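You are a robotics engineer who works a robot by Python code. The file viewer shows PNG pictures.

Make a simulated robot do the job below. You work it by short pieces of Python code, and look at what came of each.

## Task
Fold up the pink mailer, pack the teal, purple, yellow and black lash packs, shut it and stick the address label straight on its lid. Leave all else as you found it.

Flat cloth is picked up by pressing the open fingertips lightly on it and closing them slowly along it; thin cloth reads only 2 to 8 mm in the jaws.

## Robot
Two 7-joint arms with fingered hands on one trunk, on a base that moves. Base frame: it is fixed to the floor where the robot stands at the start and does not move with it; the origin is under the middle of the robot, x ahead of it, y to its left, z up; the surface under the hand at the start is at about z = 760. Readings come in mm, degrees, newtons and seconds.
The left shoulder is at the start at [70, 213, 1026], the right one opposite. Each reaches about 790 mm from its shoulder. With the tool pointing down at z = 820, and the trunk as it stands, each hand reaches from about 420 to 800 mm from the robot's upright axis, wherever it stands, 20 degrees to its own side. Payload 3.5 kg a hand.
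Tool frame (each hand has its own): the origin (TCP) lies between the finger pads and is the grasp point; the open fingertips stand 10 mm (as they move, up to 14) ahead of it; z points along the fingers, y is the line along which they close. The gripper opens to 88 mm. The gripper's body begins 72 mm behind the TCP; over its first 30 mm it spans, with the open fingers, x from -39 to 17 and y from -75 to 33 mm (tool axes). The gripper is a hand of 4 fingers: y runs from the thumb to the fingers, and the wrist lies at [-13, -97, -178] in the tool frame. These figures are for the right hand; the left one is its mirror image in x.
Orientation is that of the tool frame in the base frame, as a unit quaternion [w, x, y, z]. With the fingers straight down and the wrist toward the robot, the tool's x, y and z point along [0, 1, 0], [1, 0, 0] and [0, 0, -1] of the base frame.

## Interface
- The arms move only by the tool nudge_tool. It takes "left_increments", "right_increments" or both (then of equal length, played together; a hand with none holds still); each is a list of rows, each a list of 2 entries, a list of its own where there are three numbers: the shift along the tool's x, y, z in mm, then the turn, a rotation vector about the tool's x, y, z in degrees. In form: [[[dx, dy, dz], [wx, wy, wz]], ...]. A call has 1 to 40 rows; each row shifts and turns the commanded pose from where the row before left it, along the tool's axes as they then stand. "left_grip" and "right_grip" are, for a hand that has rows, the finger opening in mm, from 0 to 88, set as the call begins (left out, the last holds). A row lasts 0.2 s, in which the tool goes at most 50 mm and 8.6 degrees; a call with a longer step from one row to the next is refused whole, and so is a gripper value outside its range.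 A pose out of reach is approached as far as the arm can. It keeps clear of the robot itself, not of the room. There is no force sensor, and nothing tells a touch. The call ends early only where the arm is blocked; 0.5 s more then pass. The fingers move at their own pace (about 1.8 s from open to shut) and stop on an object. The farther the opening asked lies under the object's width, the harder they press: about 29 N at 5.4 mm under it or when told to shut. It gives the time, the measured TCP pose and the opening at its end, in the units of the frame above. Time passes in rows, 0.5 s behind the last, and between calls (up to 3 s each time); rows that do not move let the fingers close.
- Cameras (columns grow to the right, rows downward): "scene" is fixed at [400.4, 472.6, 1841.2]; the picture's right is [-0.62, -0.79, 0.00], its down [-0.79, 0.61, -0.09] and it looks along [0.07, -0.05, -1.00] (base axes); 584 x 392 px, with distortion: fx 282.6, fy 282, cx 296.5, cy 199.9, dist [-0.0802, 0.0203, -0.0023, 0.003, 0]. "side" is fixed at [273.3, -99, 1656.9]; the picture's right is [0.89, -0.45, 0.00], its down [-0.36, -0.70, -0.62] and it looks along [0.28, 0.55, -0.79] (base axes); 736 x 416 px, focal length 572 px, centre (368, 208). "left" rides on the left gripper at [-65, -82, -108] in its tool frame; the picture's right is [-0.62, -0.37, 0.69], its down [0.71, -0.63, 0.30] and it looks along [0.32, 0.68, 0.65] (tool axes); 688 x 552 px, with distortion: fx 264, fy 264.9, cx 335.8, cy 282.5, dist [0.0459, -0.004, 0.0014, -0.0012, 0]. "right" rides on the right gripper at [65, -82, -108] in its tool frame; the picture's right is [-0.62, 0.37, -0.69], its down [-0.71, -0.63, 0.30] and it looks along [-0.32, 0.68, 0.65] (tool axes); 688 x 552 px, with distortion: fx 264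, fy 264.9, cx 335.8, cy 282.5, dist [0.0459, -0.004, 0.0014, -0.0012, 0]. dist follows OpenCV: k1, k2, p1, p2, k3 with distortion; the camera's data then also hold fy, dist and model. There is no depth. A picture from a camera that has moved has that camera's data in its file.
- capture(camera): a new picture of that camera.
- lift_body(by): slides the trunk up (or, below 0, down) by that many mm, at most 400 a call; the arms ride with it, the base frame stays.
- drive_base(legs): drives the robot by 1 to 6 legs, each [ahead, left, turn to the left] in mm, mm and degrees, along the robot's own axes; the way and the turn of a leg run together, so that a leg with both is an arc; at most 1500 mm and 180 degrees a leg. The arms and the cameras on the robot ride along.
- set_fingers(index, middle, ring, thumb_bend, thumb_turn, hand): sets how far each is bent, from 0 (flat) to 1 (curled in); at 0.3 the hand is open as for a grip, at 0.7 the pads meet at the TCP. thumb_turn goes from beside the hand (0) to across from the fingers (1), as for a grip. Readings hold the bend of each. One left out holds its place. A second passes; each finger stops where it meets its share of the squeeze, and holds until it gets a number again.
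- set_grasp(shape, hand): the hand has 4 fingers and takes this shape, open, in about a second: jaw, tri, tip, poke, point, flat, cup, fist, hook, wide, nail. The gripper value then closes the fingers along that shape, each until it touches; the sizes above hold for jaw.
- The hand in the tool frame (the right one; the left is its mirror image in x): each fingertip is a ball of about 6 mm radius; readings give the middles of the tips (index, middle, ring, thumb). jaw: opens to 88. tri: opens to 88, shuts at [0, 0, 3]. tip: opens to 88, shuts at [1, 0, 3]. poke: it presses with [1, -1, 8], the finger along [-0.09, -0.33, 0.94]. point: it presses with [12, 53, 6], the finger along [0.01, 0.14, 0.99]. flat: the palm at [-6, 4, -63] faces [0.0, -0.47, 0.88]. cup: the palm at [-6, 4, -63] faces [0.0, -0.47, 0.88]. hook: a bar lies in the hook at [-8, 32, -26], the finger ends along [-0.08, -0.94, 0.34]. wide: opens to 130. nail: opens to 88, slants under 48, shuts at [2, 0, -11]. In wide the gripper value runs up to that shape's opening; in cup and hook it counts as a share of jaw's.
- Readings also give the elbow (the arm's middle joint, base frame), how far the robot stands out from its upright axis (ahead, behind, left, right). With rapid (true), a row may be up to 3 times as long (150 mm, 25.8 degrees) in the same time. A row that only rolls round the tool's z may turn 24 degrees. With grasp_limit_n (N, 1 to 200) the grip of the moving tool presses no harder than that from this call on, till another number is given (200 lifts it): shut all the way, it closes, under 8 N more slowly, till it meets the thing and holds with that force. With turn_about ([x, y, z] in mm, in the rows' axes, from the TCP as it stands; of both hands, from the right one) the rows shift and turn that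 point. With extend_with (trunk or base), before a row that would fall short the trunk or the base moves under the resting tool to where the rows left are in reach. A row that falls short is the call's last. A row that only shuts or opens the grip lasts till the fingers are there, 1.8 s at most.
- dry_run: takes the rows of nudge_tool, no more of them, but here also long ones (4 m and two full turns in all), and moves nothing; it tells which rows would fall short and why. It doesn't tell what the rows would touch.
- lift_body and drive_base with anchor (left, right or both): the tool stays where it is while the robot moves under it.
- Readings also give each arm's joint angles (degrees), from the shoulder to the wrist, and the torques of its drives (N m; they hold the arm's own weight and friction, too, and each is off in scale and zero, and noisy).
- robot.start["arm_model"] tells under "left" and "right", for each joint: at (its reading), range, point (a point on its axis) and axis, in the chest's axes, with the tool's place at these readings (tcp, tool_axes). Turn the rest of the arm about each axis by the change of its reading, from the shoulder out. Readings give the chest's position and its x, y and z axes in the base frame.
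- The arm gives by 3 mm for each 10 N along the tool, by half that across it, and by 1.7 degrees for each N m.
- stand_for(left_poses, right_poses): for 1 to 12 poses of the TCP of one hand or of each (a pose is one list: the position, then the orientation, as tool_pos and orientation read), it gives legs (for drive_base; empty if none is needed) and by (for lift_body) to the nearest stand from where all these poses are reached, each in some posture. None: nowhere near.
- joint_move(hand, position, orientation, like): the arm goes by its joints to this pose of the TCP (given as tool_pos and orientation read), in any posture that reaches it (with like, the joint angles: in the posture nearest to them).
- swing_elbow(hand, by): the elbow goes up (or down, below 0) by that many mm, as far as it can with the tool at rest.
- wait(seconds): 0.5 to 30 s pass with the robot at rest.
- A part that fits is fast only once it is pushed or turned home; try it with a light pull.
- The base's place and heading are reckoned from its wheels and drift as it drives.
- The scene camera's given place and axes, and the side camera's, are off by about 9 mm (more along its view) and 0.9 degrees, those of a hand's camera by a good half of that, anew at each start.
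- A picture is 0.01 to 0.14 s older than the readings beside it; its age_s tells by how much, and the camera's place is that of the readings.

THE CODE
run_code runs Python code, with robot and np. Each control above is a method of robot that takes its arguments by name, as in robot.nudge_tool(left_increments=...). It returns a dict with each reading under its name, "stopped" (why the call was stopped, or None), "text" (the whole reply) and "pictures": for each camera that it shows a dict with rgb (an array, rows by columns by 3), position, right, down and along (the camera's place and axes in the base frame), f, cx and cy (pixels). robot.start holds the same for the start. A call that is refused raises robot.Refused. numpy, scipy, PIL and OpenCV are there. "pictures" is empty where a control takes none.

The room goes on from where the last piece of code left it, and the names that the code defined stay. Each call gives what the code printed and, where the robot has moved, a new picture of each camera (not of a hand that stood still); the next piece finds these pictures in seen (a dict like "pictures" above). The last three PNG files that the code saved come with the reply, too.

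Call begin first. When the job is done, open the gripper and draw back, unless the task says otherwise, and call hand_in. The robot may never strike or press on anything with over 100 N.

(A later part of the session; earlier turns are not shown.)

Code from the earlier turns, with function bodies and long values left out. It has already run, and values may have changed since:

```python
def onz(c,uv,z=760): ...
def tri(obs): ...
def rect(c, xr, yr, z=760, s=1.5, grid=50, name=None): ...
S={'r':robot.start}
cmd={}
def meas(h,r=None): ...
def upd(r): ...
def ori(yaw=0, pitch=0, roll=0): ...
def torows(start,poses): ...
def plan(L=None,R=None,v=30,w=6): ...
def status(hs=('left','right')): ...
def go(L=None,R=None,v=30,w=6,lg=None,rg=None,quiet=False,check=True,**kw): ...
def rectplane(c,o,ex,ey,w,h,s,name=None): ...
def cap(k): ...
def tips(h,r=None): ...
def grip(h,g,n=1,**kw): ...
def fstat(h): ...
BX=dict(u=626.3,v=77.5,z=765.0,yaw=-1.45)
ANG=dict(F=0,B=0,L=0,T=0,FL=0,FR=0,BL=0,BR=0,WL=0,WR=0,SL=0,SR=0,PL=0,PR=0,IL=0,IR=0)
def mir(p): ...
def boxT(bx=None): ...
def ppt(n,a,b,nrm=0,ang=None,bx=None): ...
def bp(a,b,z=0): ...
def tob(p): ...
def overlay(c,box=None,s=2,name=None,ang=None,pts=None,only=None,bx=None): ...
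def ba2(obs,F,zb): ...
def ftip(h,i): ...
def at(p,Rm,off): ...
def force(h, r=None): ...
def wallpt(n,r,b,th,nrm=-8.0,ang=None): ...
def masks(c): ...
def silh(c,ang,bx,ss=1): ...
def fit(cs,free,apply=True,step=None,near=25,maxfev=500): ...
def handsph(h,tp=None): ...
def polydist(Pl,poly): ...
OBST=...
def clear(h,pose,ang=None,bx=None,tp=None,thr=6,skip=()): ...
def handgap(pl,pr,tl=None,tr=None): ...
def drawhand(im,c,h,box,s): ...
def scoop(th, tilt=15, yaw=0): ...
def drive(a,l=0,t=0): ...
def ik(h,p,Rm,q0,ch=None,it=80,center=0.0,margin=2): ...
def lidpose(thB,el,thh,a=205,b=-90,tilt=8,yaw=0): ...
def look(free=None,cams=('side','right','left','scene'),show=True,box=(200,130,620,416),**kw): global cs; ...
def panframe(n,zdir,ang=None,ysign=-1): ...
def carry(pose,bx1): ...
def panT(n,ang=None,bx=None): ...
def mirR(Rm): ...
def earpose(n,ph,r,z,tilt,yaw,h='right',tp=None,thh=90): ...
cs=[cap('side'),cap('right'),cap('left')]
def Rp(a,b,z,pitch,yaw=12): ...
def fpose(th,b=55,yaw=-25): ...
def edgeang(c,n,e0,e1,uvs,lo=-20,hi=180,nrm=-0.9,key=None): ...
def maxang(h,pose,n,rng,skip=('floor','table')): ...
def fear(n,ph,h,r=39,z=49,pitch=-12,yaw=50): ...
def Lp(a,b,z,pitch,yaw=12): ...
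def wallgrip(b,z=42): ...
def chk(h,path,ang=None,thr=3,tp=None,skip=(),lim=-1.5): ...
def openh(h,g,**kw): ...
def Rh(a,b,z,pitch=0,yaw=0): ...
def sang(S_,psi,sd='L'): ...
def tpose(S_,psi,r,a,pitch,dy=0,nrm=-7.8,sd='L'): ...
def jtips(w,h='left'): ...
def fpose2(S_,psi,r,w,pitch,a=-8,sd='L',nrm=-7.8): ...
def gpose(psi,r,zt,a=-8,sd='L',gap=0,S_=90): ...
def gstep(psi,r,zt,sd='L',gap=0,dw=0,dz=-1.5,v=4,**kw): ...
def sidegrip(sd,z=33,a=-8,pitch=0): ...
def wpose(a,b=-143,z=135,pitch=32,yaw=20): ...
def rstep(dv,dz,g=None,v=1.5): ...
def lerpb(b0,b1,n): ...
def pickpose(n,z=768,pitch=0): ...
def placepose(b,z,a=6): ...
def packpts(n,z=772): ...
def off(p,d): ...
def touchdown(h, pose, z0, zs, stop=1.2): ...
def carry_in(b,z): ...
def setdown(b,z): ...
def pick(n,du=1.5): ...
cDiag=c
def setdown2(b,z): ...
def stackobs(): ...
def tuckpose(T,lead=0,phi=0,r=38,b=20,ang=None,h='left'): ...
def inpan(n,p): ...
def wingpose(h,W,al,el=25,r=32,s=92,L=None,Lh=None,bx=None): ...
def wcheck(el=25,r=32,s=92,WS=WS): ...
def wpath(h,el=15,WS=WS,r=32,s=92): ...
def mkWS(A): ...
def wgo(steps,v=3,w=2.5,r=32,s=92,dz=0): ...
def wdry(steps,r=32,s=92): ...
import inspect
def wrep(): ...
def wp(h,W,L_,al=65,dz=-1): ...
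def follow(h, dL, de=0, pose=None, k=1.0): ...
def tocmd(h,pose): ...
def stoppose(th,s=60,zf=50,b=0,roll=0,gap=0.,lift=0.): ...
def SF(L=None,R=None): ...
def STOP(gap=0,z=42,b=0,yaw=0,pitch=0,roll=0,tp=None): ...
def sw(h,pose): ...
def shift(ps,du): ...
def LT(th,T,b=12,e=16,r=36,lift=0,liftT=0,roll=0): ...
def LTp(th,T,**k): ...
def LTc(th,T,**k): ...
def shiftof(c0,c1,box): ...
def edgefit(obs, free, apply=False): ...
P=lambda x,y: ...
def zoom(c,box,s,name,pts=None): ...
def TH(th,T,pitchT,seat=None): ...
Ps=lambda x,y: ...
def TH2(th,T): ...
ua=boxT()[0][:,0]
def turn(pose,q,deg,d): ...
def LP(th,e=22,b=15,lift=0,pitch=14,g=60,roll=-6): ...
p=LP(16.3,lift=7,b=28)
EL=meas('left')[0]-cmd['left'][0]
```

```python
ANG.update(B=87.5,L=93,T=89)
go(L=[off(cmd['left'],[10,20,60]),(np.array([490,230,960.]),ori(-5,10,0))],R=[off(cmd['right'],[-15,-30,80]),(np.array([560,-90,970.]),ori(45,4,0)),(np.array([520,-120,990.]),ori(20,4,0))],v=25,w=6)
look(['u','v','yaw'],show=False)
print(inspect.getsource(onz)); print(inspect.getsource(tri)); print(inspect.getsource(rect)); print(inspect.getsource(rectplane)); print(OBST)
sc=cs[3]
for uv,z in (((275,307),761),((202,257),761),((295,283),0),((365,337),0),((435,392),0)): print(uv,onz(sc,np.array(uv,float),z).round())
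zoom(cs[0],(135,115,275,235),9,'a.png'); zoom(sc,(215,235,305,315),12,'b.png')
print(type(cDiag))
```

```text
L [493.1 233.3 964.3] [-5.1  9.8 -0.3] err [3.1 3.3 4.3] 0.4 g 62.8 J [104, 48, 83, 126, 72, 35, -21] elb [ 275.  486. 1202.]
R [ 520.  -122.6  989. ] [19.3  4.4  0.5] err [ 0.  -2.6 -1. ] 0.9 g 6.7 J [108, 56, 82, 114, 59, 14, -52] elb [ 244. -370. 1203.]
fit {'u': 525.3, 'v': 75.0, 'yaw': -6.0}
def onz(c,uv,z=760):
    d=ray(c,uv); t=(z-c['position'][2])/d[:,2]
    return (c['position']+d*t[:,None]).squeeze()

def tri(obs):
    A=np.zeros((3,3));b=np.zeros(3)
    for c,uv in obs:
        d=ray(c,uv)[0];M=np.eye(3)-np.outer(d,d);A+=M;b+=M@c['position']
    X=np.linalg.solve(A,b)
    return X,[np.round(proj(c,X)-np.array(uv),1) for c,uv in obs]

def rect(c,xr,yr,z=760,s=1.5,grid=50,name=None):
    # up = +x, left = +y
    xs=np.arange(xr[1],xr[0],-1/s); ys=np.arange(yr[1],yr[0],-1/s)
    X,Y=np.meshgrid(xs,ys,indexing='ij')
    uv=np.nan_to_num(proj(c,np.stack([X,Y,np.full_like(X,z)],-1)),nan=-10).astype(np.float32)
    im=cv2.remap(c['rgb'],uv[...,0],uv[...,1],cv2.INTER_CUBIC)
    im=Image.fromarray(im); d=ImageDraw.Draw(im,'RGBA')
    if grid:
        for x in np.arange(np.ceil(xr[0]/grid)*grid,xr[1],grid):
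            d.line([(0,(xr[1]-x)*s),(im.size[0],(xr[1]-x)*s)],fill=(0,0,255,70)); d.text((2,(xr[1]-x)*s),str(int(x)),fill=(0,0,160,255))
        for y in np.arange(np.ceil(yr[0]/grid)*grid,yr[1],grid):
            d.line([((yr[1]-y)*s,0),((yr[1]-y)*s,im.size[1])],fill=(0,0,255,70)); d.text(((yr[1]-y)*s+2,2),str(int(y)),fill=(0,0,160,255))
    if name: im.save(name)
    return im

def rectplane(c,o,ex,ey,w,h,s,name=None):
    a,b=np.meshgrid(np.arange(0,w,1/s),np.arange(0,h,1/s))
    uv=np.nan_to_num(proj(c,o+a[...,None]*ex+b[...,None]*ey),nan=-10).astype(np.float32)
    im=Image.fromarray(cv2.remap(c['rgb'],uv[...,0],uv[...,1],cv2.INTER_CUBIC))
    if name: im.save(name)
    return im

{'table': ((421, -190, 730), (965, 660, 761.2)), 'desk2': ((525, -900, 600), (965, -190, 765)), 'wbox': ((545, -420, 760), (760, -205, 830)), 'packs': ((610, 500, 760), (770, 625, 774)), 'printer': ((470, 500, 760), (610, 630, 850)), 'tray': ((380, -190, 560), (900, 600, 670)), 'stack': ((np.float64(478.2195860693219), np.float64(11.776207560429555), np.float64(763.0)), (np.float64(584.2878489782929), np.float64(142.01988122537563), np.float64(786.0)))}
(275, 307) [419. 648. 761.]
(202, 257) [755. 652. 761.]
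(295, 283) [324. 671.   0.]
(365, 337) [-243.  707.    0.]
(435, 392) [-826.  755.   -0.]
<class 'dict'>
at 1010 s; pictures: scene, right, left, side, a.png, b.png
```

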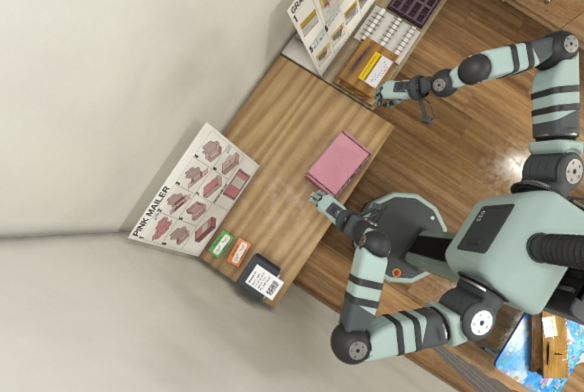

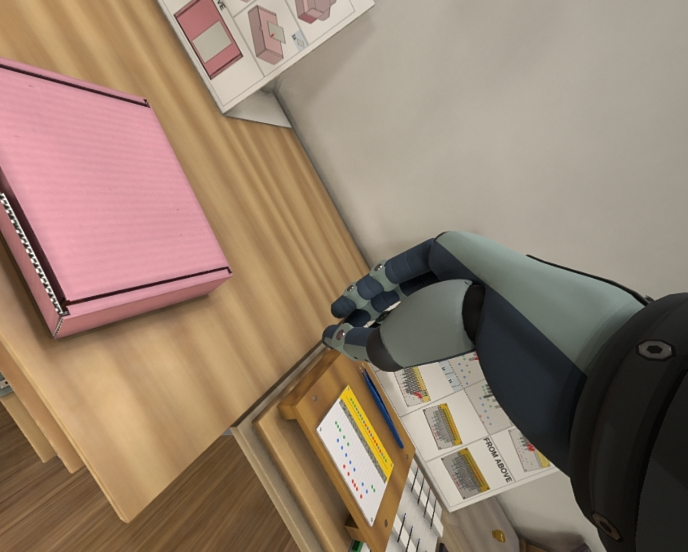

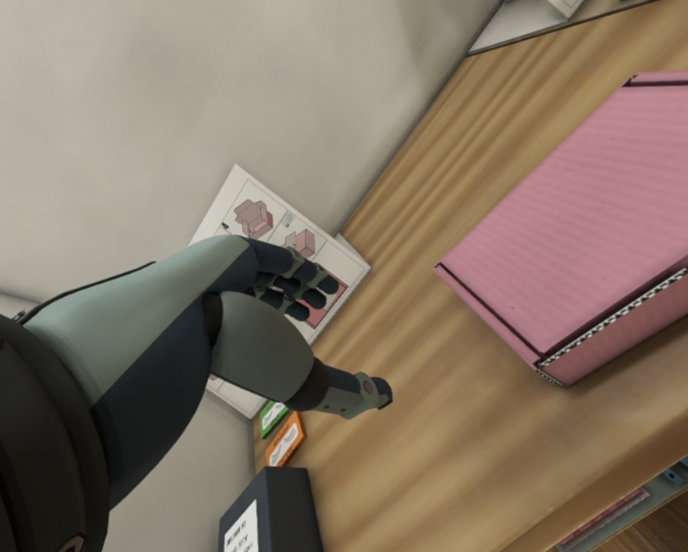

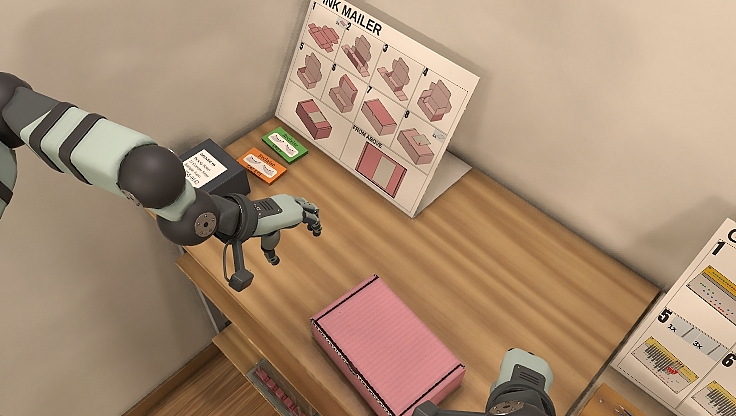

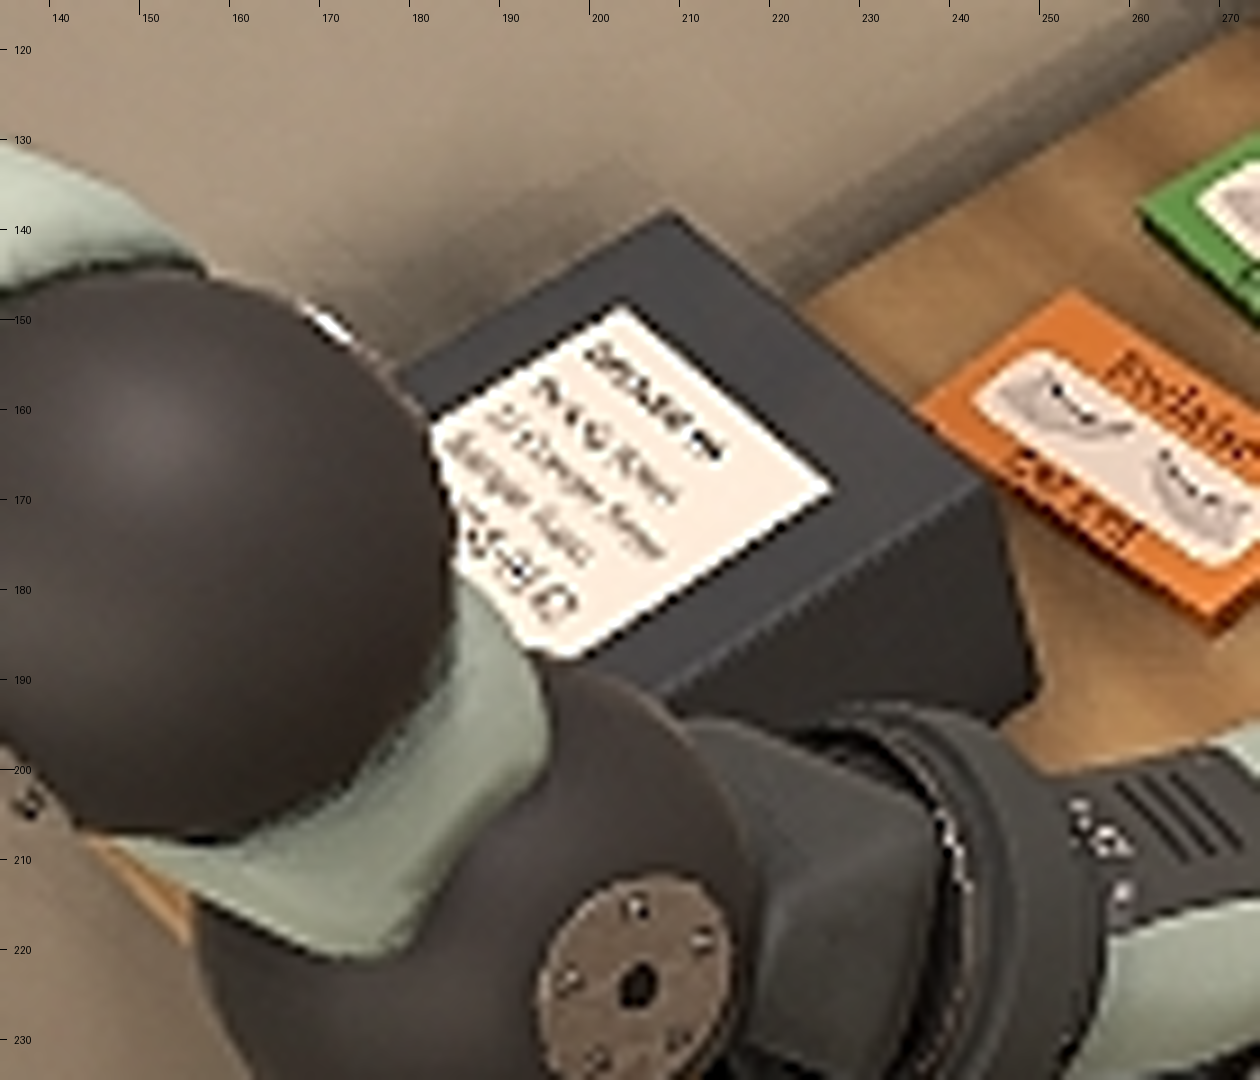

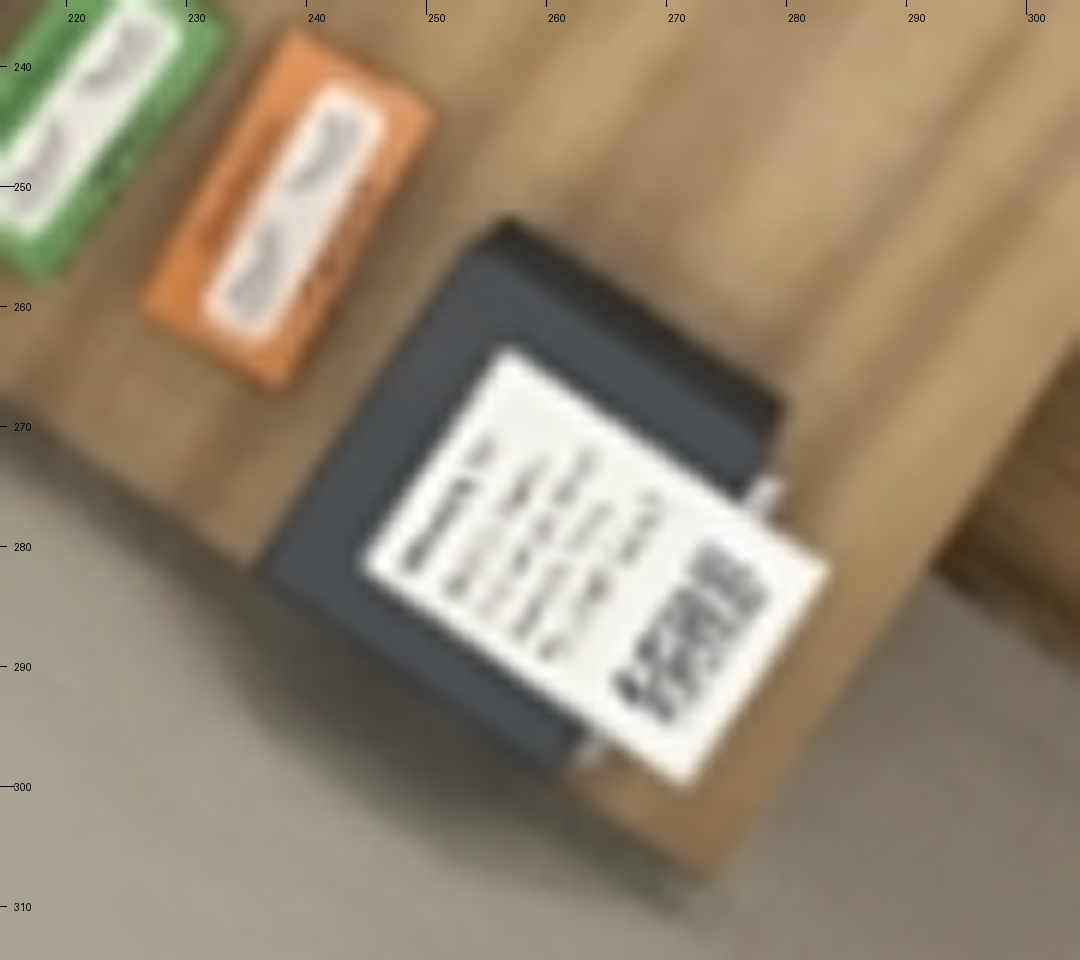

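```python
OBST['wall']=((-1000,672,0),(1500,900,2500)); OBST.pop('stack',None)
cS=cap('side')
grip('left',8)
views=[]
P1=[(np.array([520,460,965.]),ori(0,5,0)),(np.array([490,545,950.]),ori(0,10,0)),(np.array([420,545,920.]),ori(0,25,0))]
chk('left',P1,thr=40,lim=20)
for p in P1:
    go(L=[p],v=30,w=6); upd(robot.wait(seconds=.5)); views.append(cap('left')); print([l for l in S['r']['text'].split('\n') if 'stands out' in l or 'ahead' in l][:2])
for v_,n in zip(views,'abc'): zoom(v_,(230,170,688,552),3,n+'.png')
```

```text
chk left {}
L [521.7 463.2 967.5] [-0.4  4.7 -0.2] err [1.7 3.2 2.5] 0.5 g 7.3 J [108, 77, 79, 103, 56, 13, -67] elb [ 156.  564. 1176.]
['stands out: [573.0, 265.0, 558.0, 507.0]']
L [494.3 548.1 951.8] [-0.5  9.8 -0.1] err [4.3 3.1 1.8] 0.5 g 7.3 J [107, 90, 76, 100, 46, 7, -83] elb [  88.  580. 1155.]
['stands out: [573.0, 265.0, 563.0, 507.0]']
L [423.5 548.7 924. ] [-0.  24.6 -0.2] err [3.5 3.7 4. ] 0.5 g 7.3 J [98, 112, 66, 116, 15, 8, -97] elb [ -21.  570. 1132.]
['stands out: [573.0, 265.0, 555.0, 506.0]']
at 1018 s; pictures: scene, left, side, a.png, b.png, c.png
```

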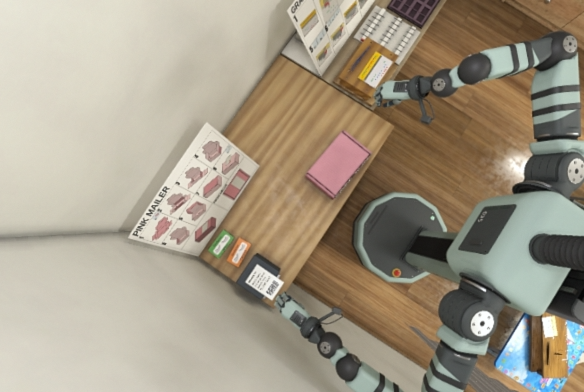

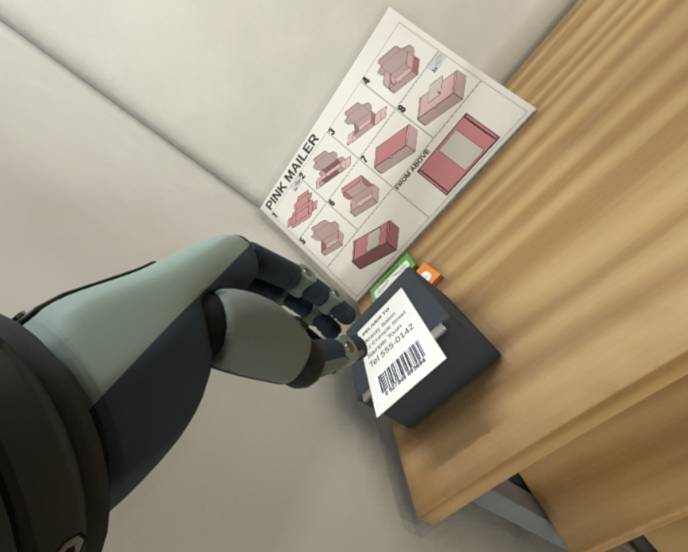

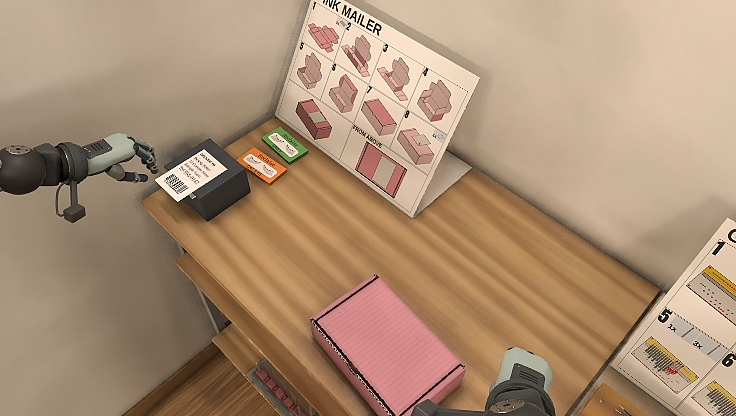

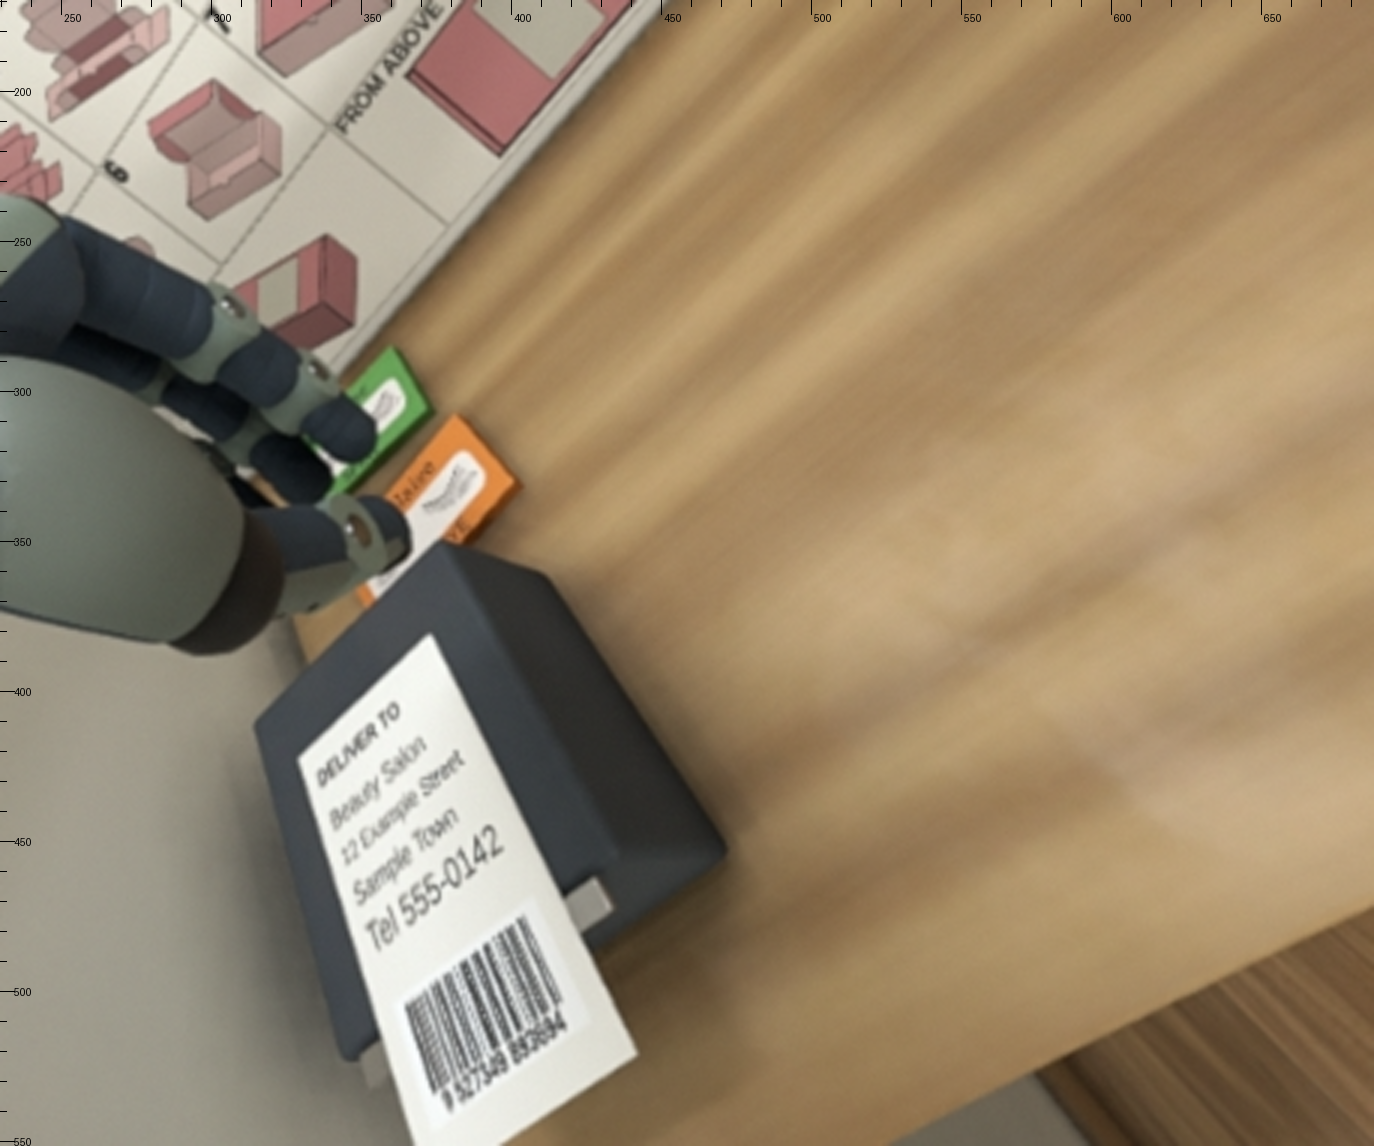

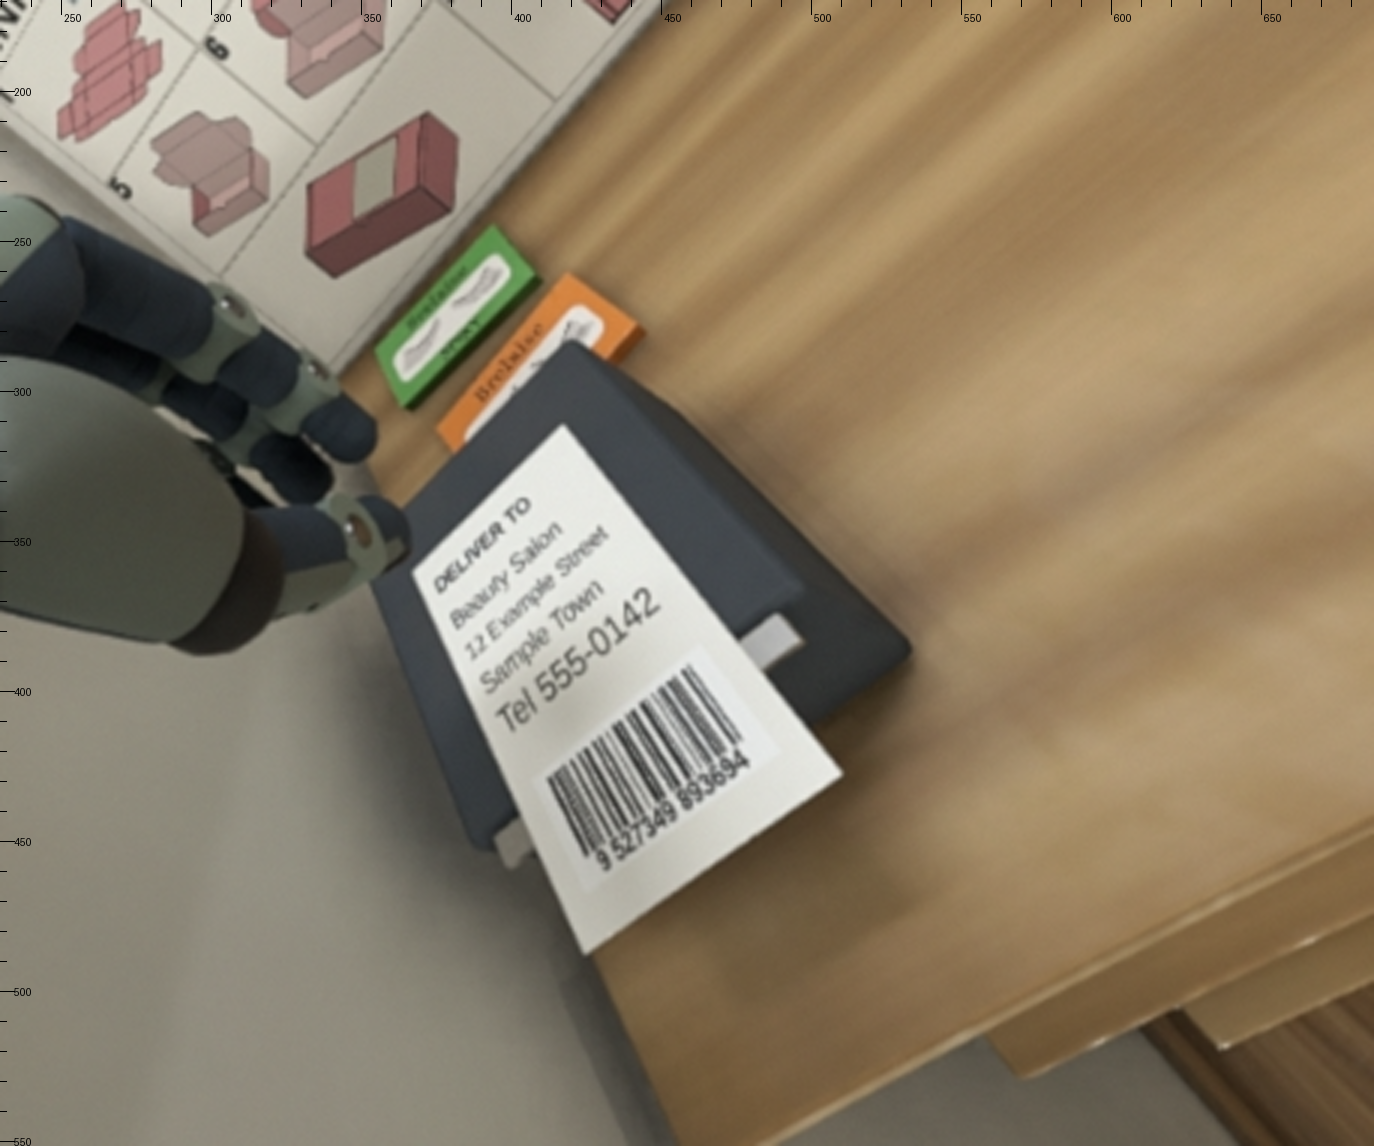

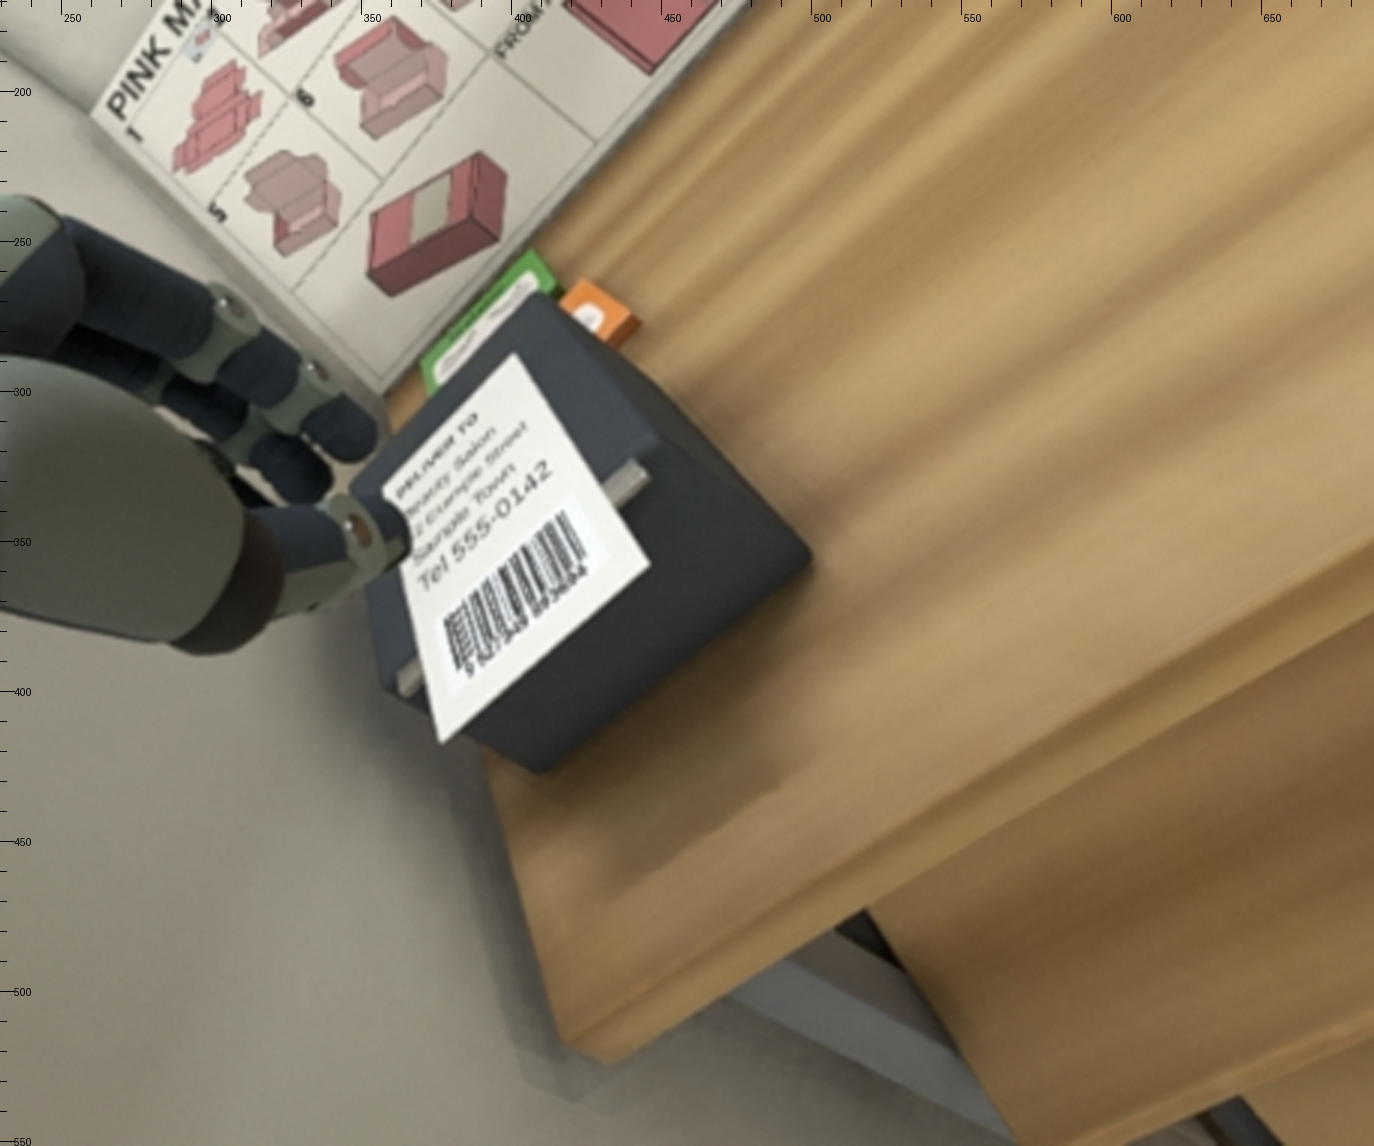

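```python
Pz=lambda x,y:np.array([230+(x+.5)/3-.5,170+(y+.5)/3-.5])
A_,B_,C_=views
ob=dict(FR=[(A_,(430,634)),(B_,(563,425)),(C_,(514,353))],FL=[(A_,(298,760)),(B_,(412,572)),(C_,(382,492))],NR=[(A_,(637,1054)),(B_,(843,773)),(C_,(651,565))],NL=[(B_,(584,954)),(C_,(442,743))],
 bar=[(A_,(613,908)),(B_,(803,643)),(C_,(650,477))],ptFR=[(A_,(441,541)),(B_,(573,340)),(C_,(535,292))],ptNR=[(A_,(620,855)),(B_,(804,590)),(C_,(660,440))],pbNR=[(A_,(728,852)),(B_,(912,650)),(C_,(813,556))])
LB={}
for k,o in ob.items():
    X,e=tri([(c,Pz(*p)) for c,p in o]); LB[k]=X; print(k,X.round(1),e)
print(np.linalg.norm(LB['FR']-LB['NR']),np.linalg.norm(LB['FL']-LB['NL']),np.linalg.norm(LB['FR']-LB['FL']),np.linalg.norm(LB['NR']-LB['NL']))
cS=cap('side'); zoom(cS,(135,115,275,235),9,'a.png',pts=[LB[k] for k in('FR','FL','NR','NL')])
# board, rectified
nb=np.array([-0.889,0,0.458]); ey=-np.array([0.458,0,0.889]); o=np.array([775,675,761.])-ey*330
im1=rectplane(cDiag,o,np.array([0,-1.,0]),ey,450,340,3,'b.png')
im2=rectplane(B_,o,np.array([0,-1.,0]),ey,450,340,3,'c.png')
```

```text
FR [564.7 539.3 831.7] [array([-0.2,  0.7]), array([-1. , -0.5]), array([ 1.1, -0.1])]
FL [565.1 617.7 830.2] [array([-0.3,  0.4]), array([-0.8,  0.1]), array([ 1.1, -0.3])]
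NR [449.4 538.2 831.1] [array([0.3, 1.4]), array([-2.1, -1.1]), array([ 1.4, -0.2])]
NL [446.9 613.3 834.1] [array([-0.3,  0.3]), array([ 0.3, -0.3])]
bar [474.2 526.6 828.6] [array([0.5, 1.5]), array([-1.8, -1.6]), array([0.9, 0.2])]
ptFR [590.7 519.  828.9] [array([-0.2,  0.7]), array([-1.4, -0.2]), array([ 1.4, -0.4])]
ptNR [483.  518.2 827.7] [array([-0.3,  1.1]), array([-1.3, -1.1]), array([1.4, 0. ])]
pbNR [483.2 517.7 758.3] [array([-0.1,  0.9]), array([-1.4, -0.9]), array([ 1.3, -0. ])]
115.27995156716175 118.2869475350428 78.46248047669333 75.24894107089327
at 1018 s; pictures: a.png, b.png, c.png
```

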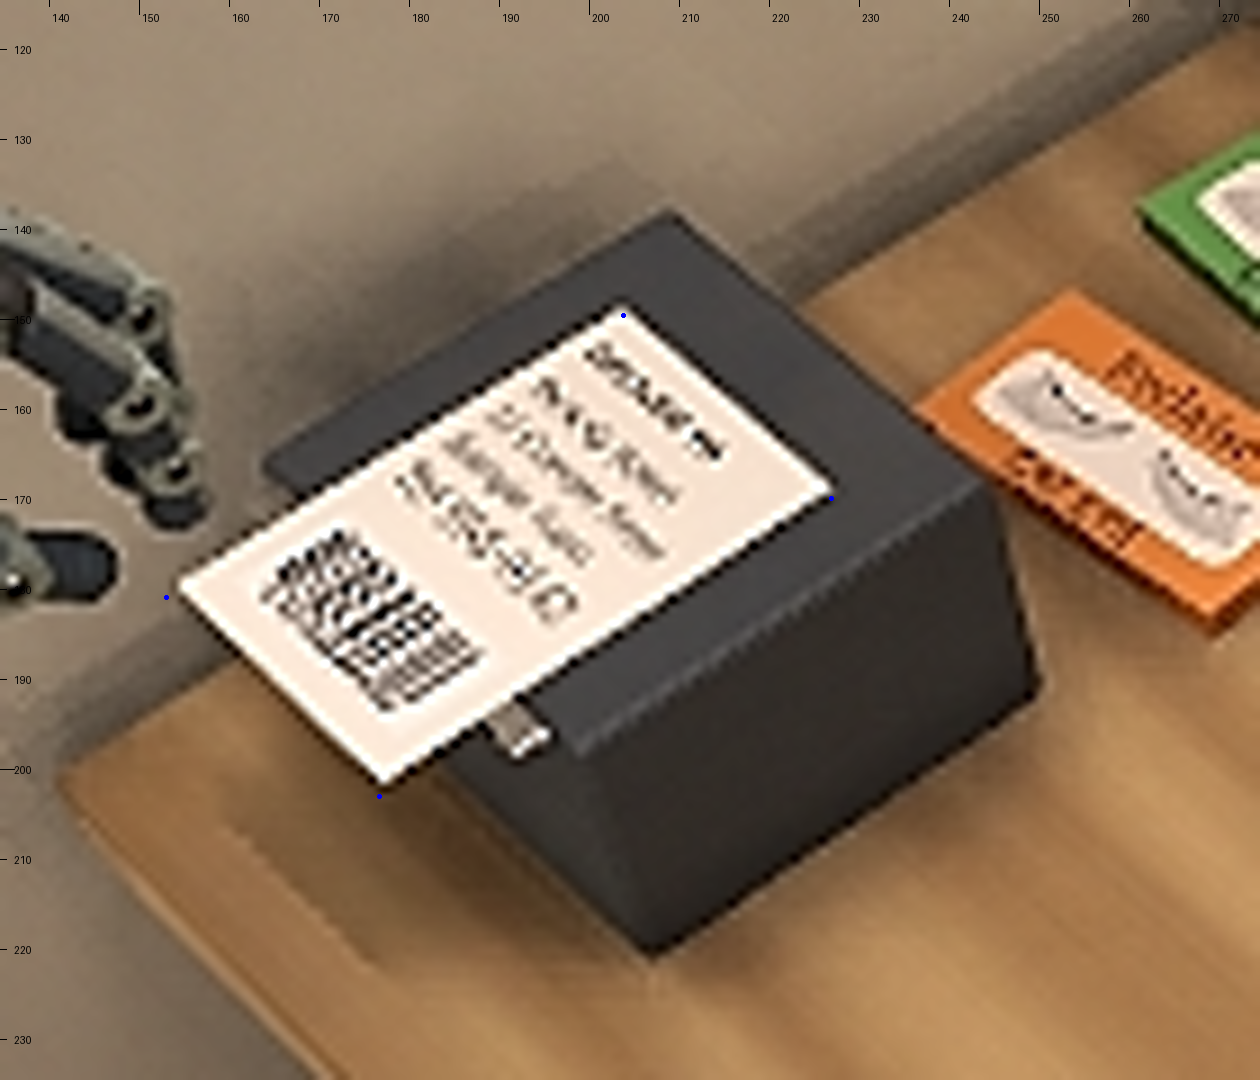

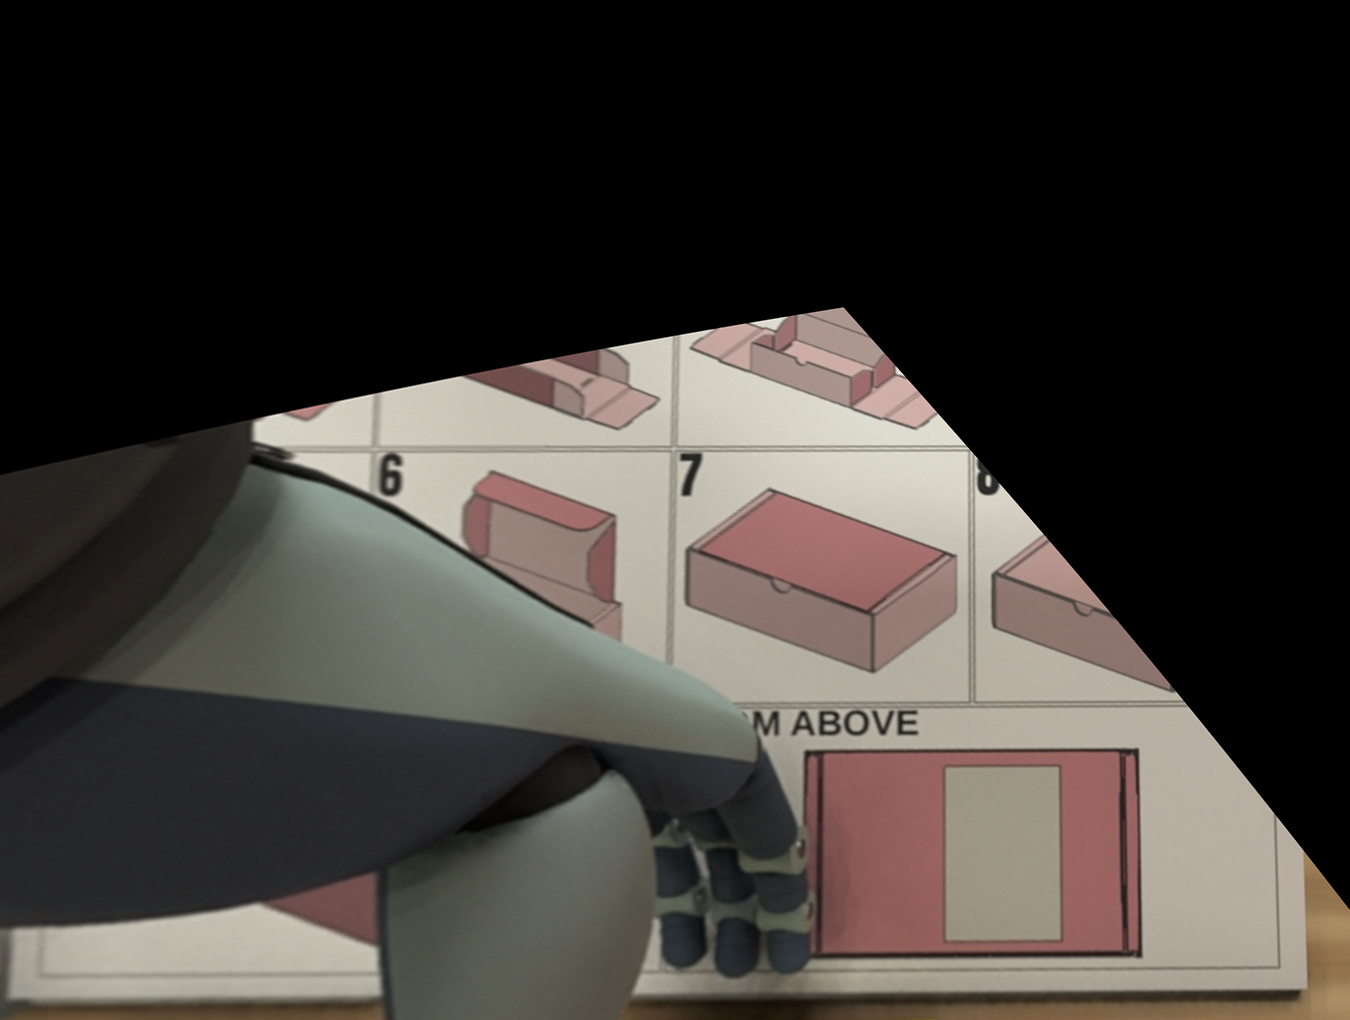

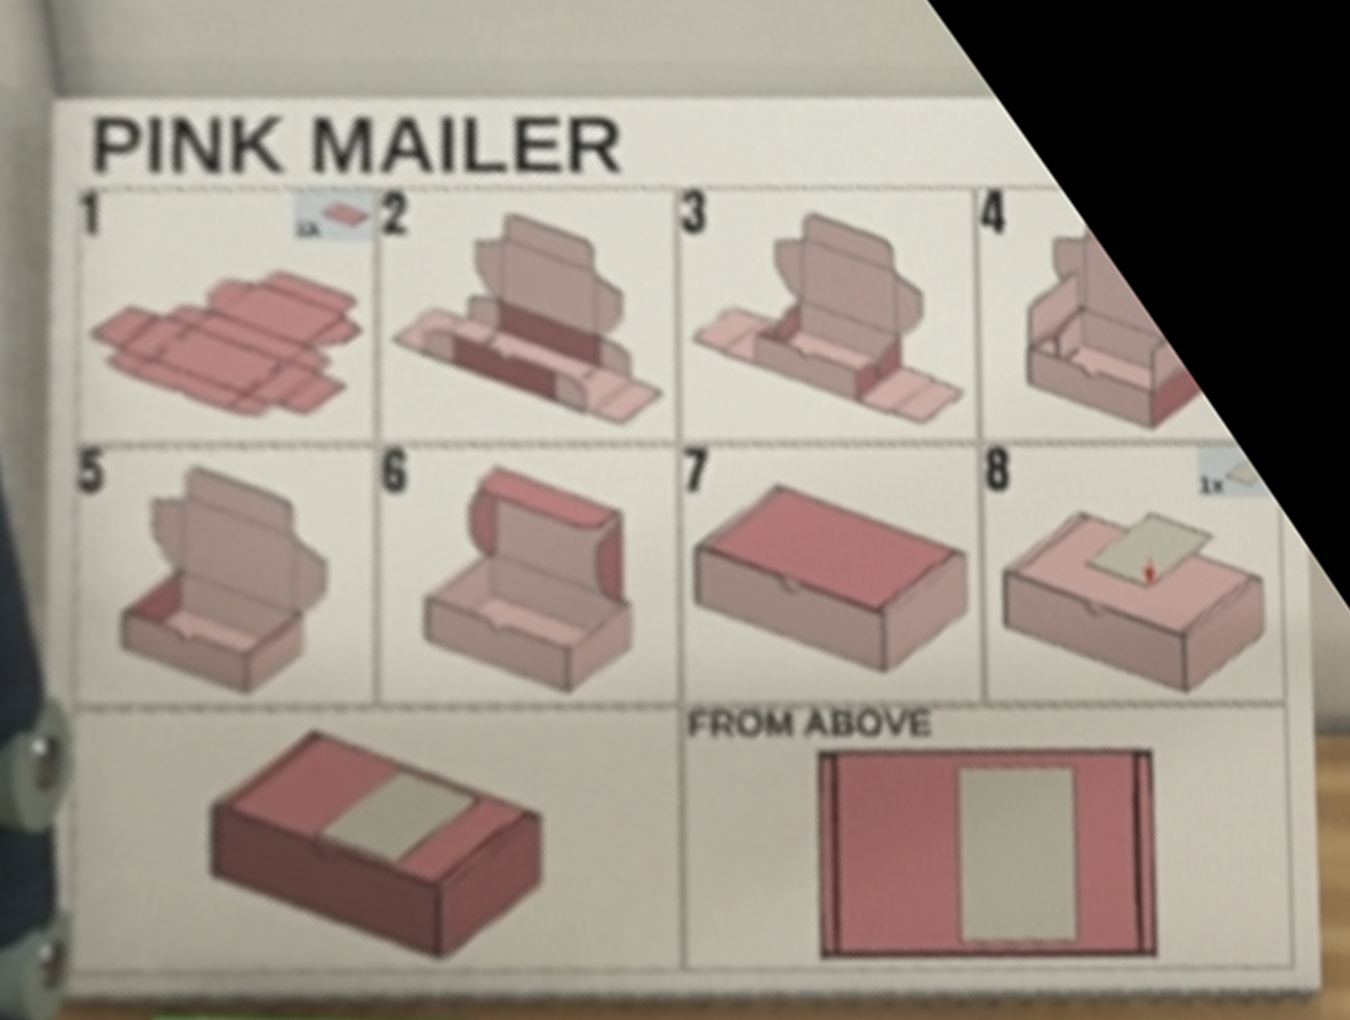

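```python
OBST['printer']=((483,518,760),(592,638,830.5)); OBST['bar']=((474,526,825),(483,630,830.5))
LAB=dict(c=np.array([507.3,577.3,831.5]),yaw=0.4)
pg=(np.array([459.,577,831.5]),ori(0,90,0))
pl=at(bp(-43,-20,88),ori(BX['yaw'],77,0),np.array([0,0,3.]))
print(SF(L=[pg,off(pg,[-90,0,0]),off(pg,[-60,0,50])]),SF(L=[pl,off(pl,[-50,0,0]),off(pl,[0,0,50])]),SF(L=[pg,pl]))
print(clear('left',pg,tp=jtips(30),thr=25)); print(clear('left',pl,tp=jtips(2),thr=25))
def dr(h,path,dz=0,du=0,dv=0,v=40,w=8):
    path=[off(p,[-du,-dv,-dz]) for p in path]
    out=plan(**{h[0].upper():path},v=v,w=w)[h]; k=max(1,int(np.ceil(len(out)/40))); out=out[::-1][::k][::-1]
    d=robot.dry_run(**{h+'_increments':torows(cmd[h],out)}); return len(out),d['text'].split('\n')[0][:260]
for dz in (0,-100,-200):
    print(dz,dr('left',[(np.array([380,520,900.]),ori(0,55,0)),off(pg,[-70,0,0]),pg],dz))
```

```text
{'legs': [], 'by': -200.0} {'legs': [[-75.0, -75.0, 0.0]], 'by': -100.0} {'legs': [], 'by': -300.0}
{'indextip/printer': 24, 'middletip/printer': 24, 'thumbtip/printer': 15, 'indextip/bar': 19, 'middletip/bar': 19, 'ringtip/bar': 20, 'thumbtip/bar': 13}
{'thumb/F': 6, 'thumbtip/F': 22, 'indextip/L': 25, 'middletip/L': 25, 'thumb/L': 3, 'thumbtip/L': 11, 'thumb/T': 3, 'thumbtip/T': 16}
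0 (11, 'left hand would fall short: row 9, 10, 11 (row 9: joint 1, 2 at its end (1 is at the shoulder); short by 9.0 mm and 4.0 degrees; another posture of the arm reaches the last pose; with extend_with the robot looks for a place from which the rows are in reach)')
-100 (11, 'every row is in reach')
-200 (12, 'every row is in reach')
at 1018 s; pictures: scene, side
```

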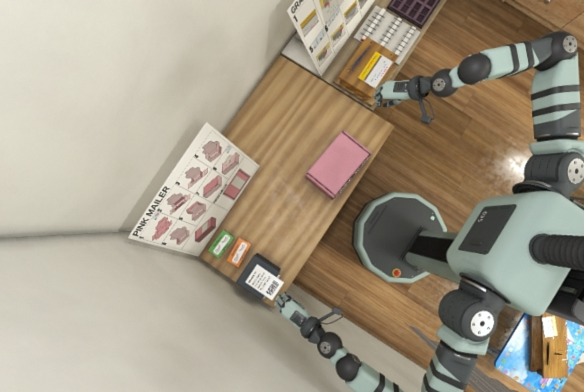

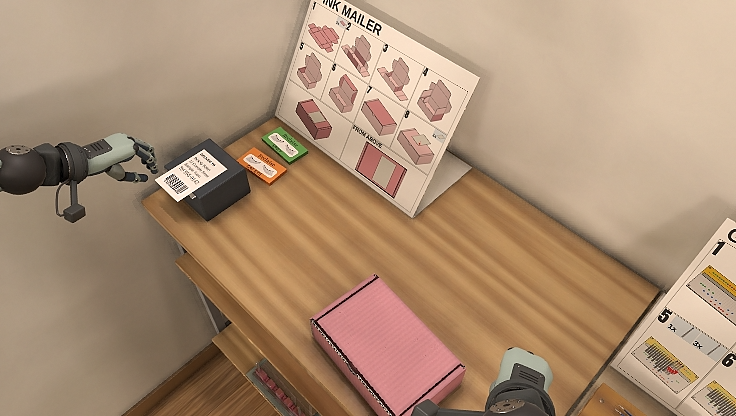

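```python
pth=[(np.array([390,520,905.]),ori(0,50,0))]
chk('left',pth,thr=40,lim=20)
go(L=pth,v=25,w=6)
def lift(by,anchor=None):
    before={h:meas(h) for h in cmd}
    r=upd(robot.lift_body(by=by,**({'anchor':anchor} if anchor else {}))); print(r['stopped'],'chest',r['chest position'])
    for h in cmd:
        m=meas(h); cmd[h]=(cmd[h][0]+m[0]-before[h][0],m[1]@before[h][1].T@cmd[h][1])
    status(); print([l for l in r['text'].split('\n') if 'stands out' in l])
lift(-200,'both')
print(dr('left',[off(pg,[-70,0,0]),pg]))
```

```text
chk left {}
L [392.  524.2 908.7] [-0.1 49.7  0. ] err [2.  4.2 3.7] 0.3 g 7.3 J [109, 120, 29, 118, -31, -4, -118] elb [ -61.  547. 1088.]
None chest [-29.4, 65.6, 959.5]
L [393.8 521.8 909.5] [-0.1 49.4 -0.1] err [2.  4.2 3.7] 0.3 g 7.3 J [91, 129, 89, 134, 4, 5, -90] elb [-99. 533. 956.]
R [ 519.2 -120.4  990.9] [19.2  4.3  0.6] err [ 0.4  0.4 -1.1] 1.0 g 6.7 J [128, 45, 92, 94, 81, -7, -55] elb [ 243. -331. 1100.]
['stands out: [573.0, 265.0, 522.0, 466.0]']
(8, 'every row is in reach')
at 1023 s; pictures: scene, left, side
```

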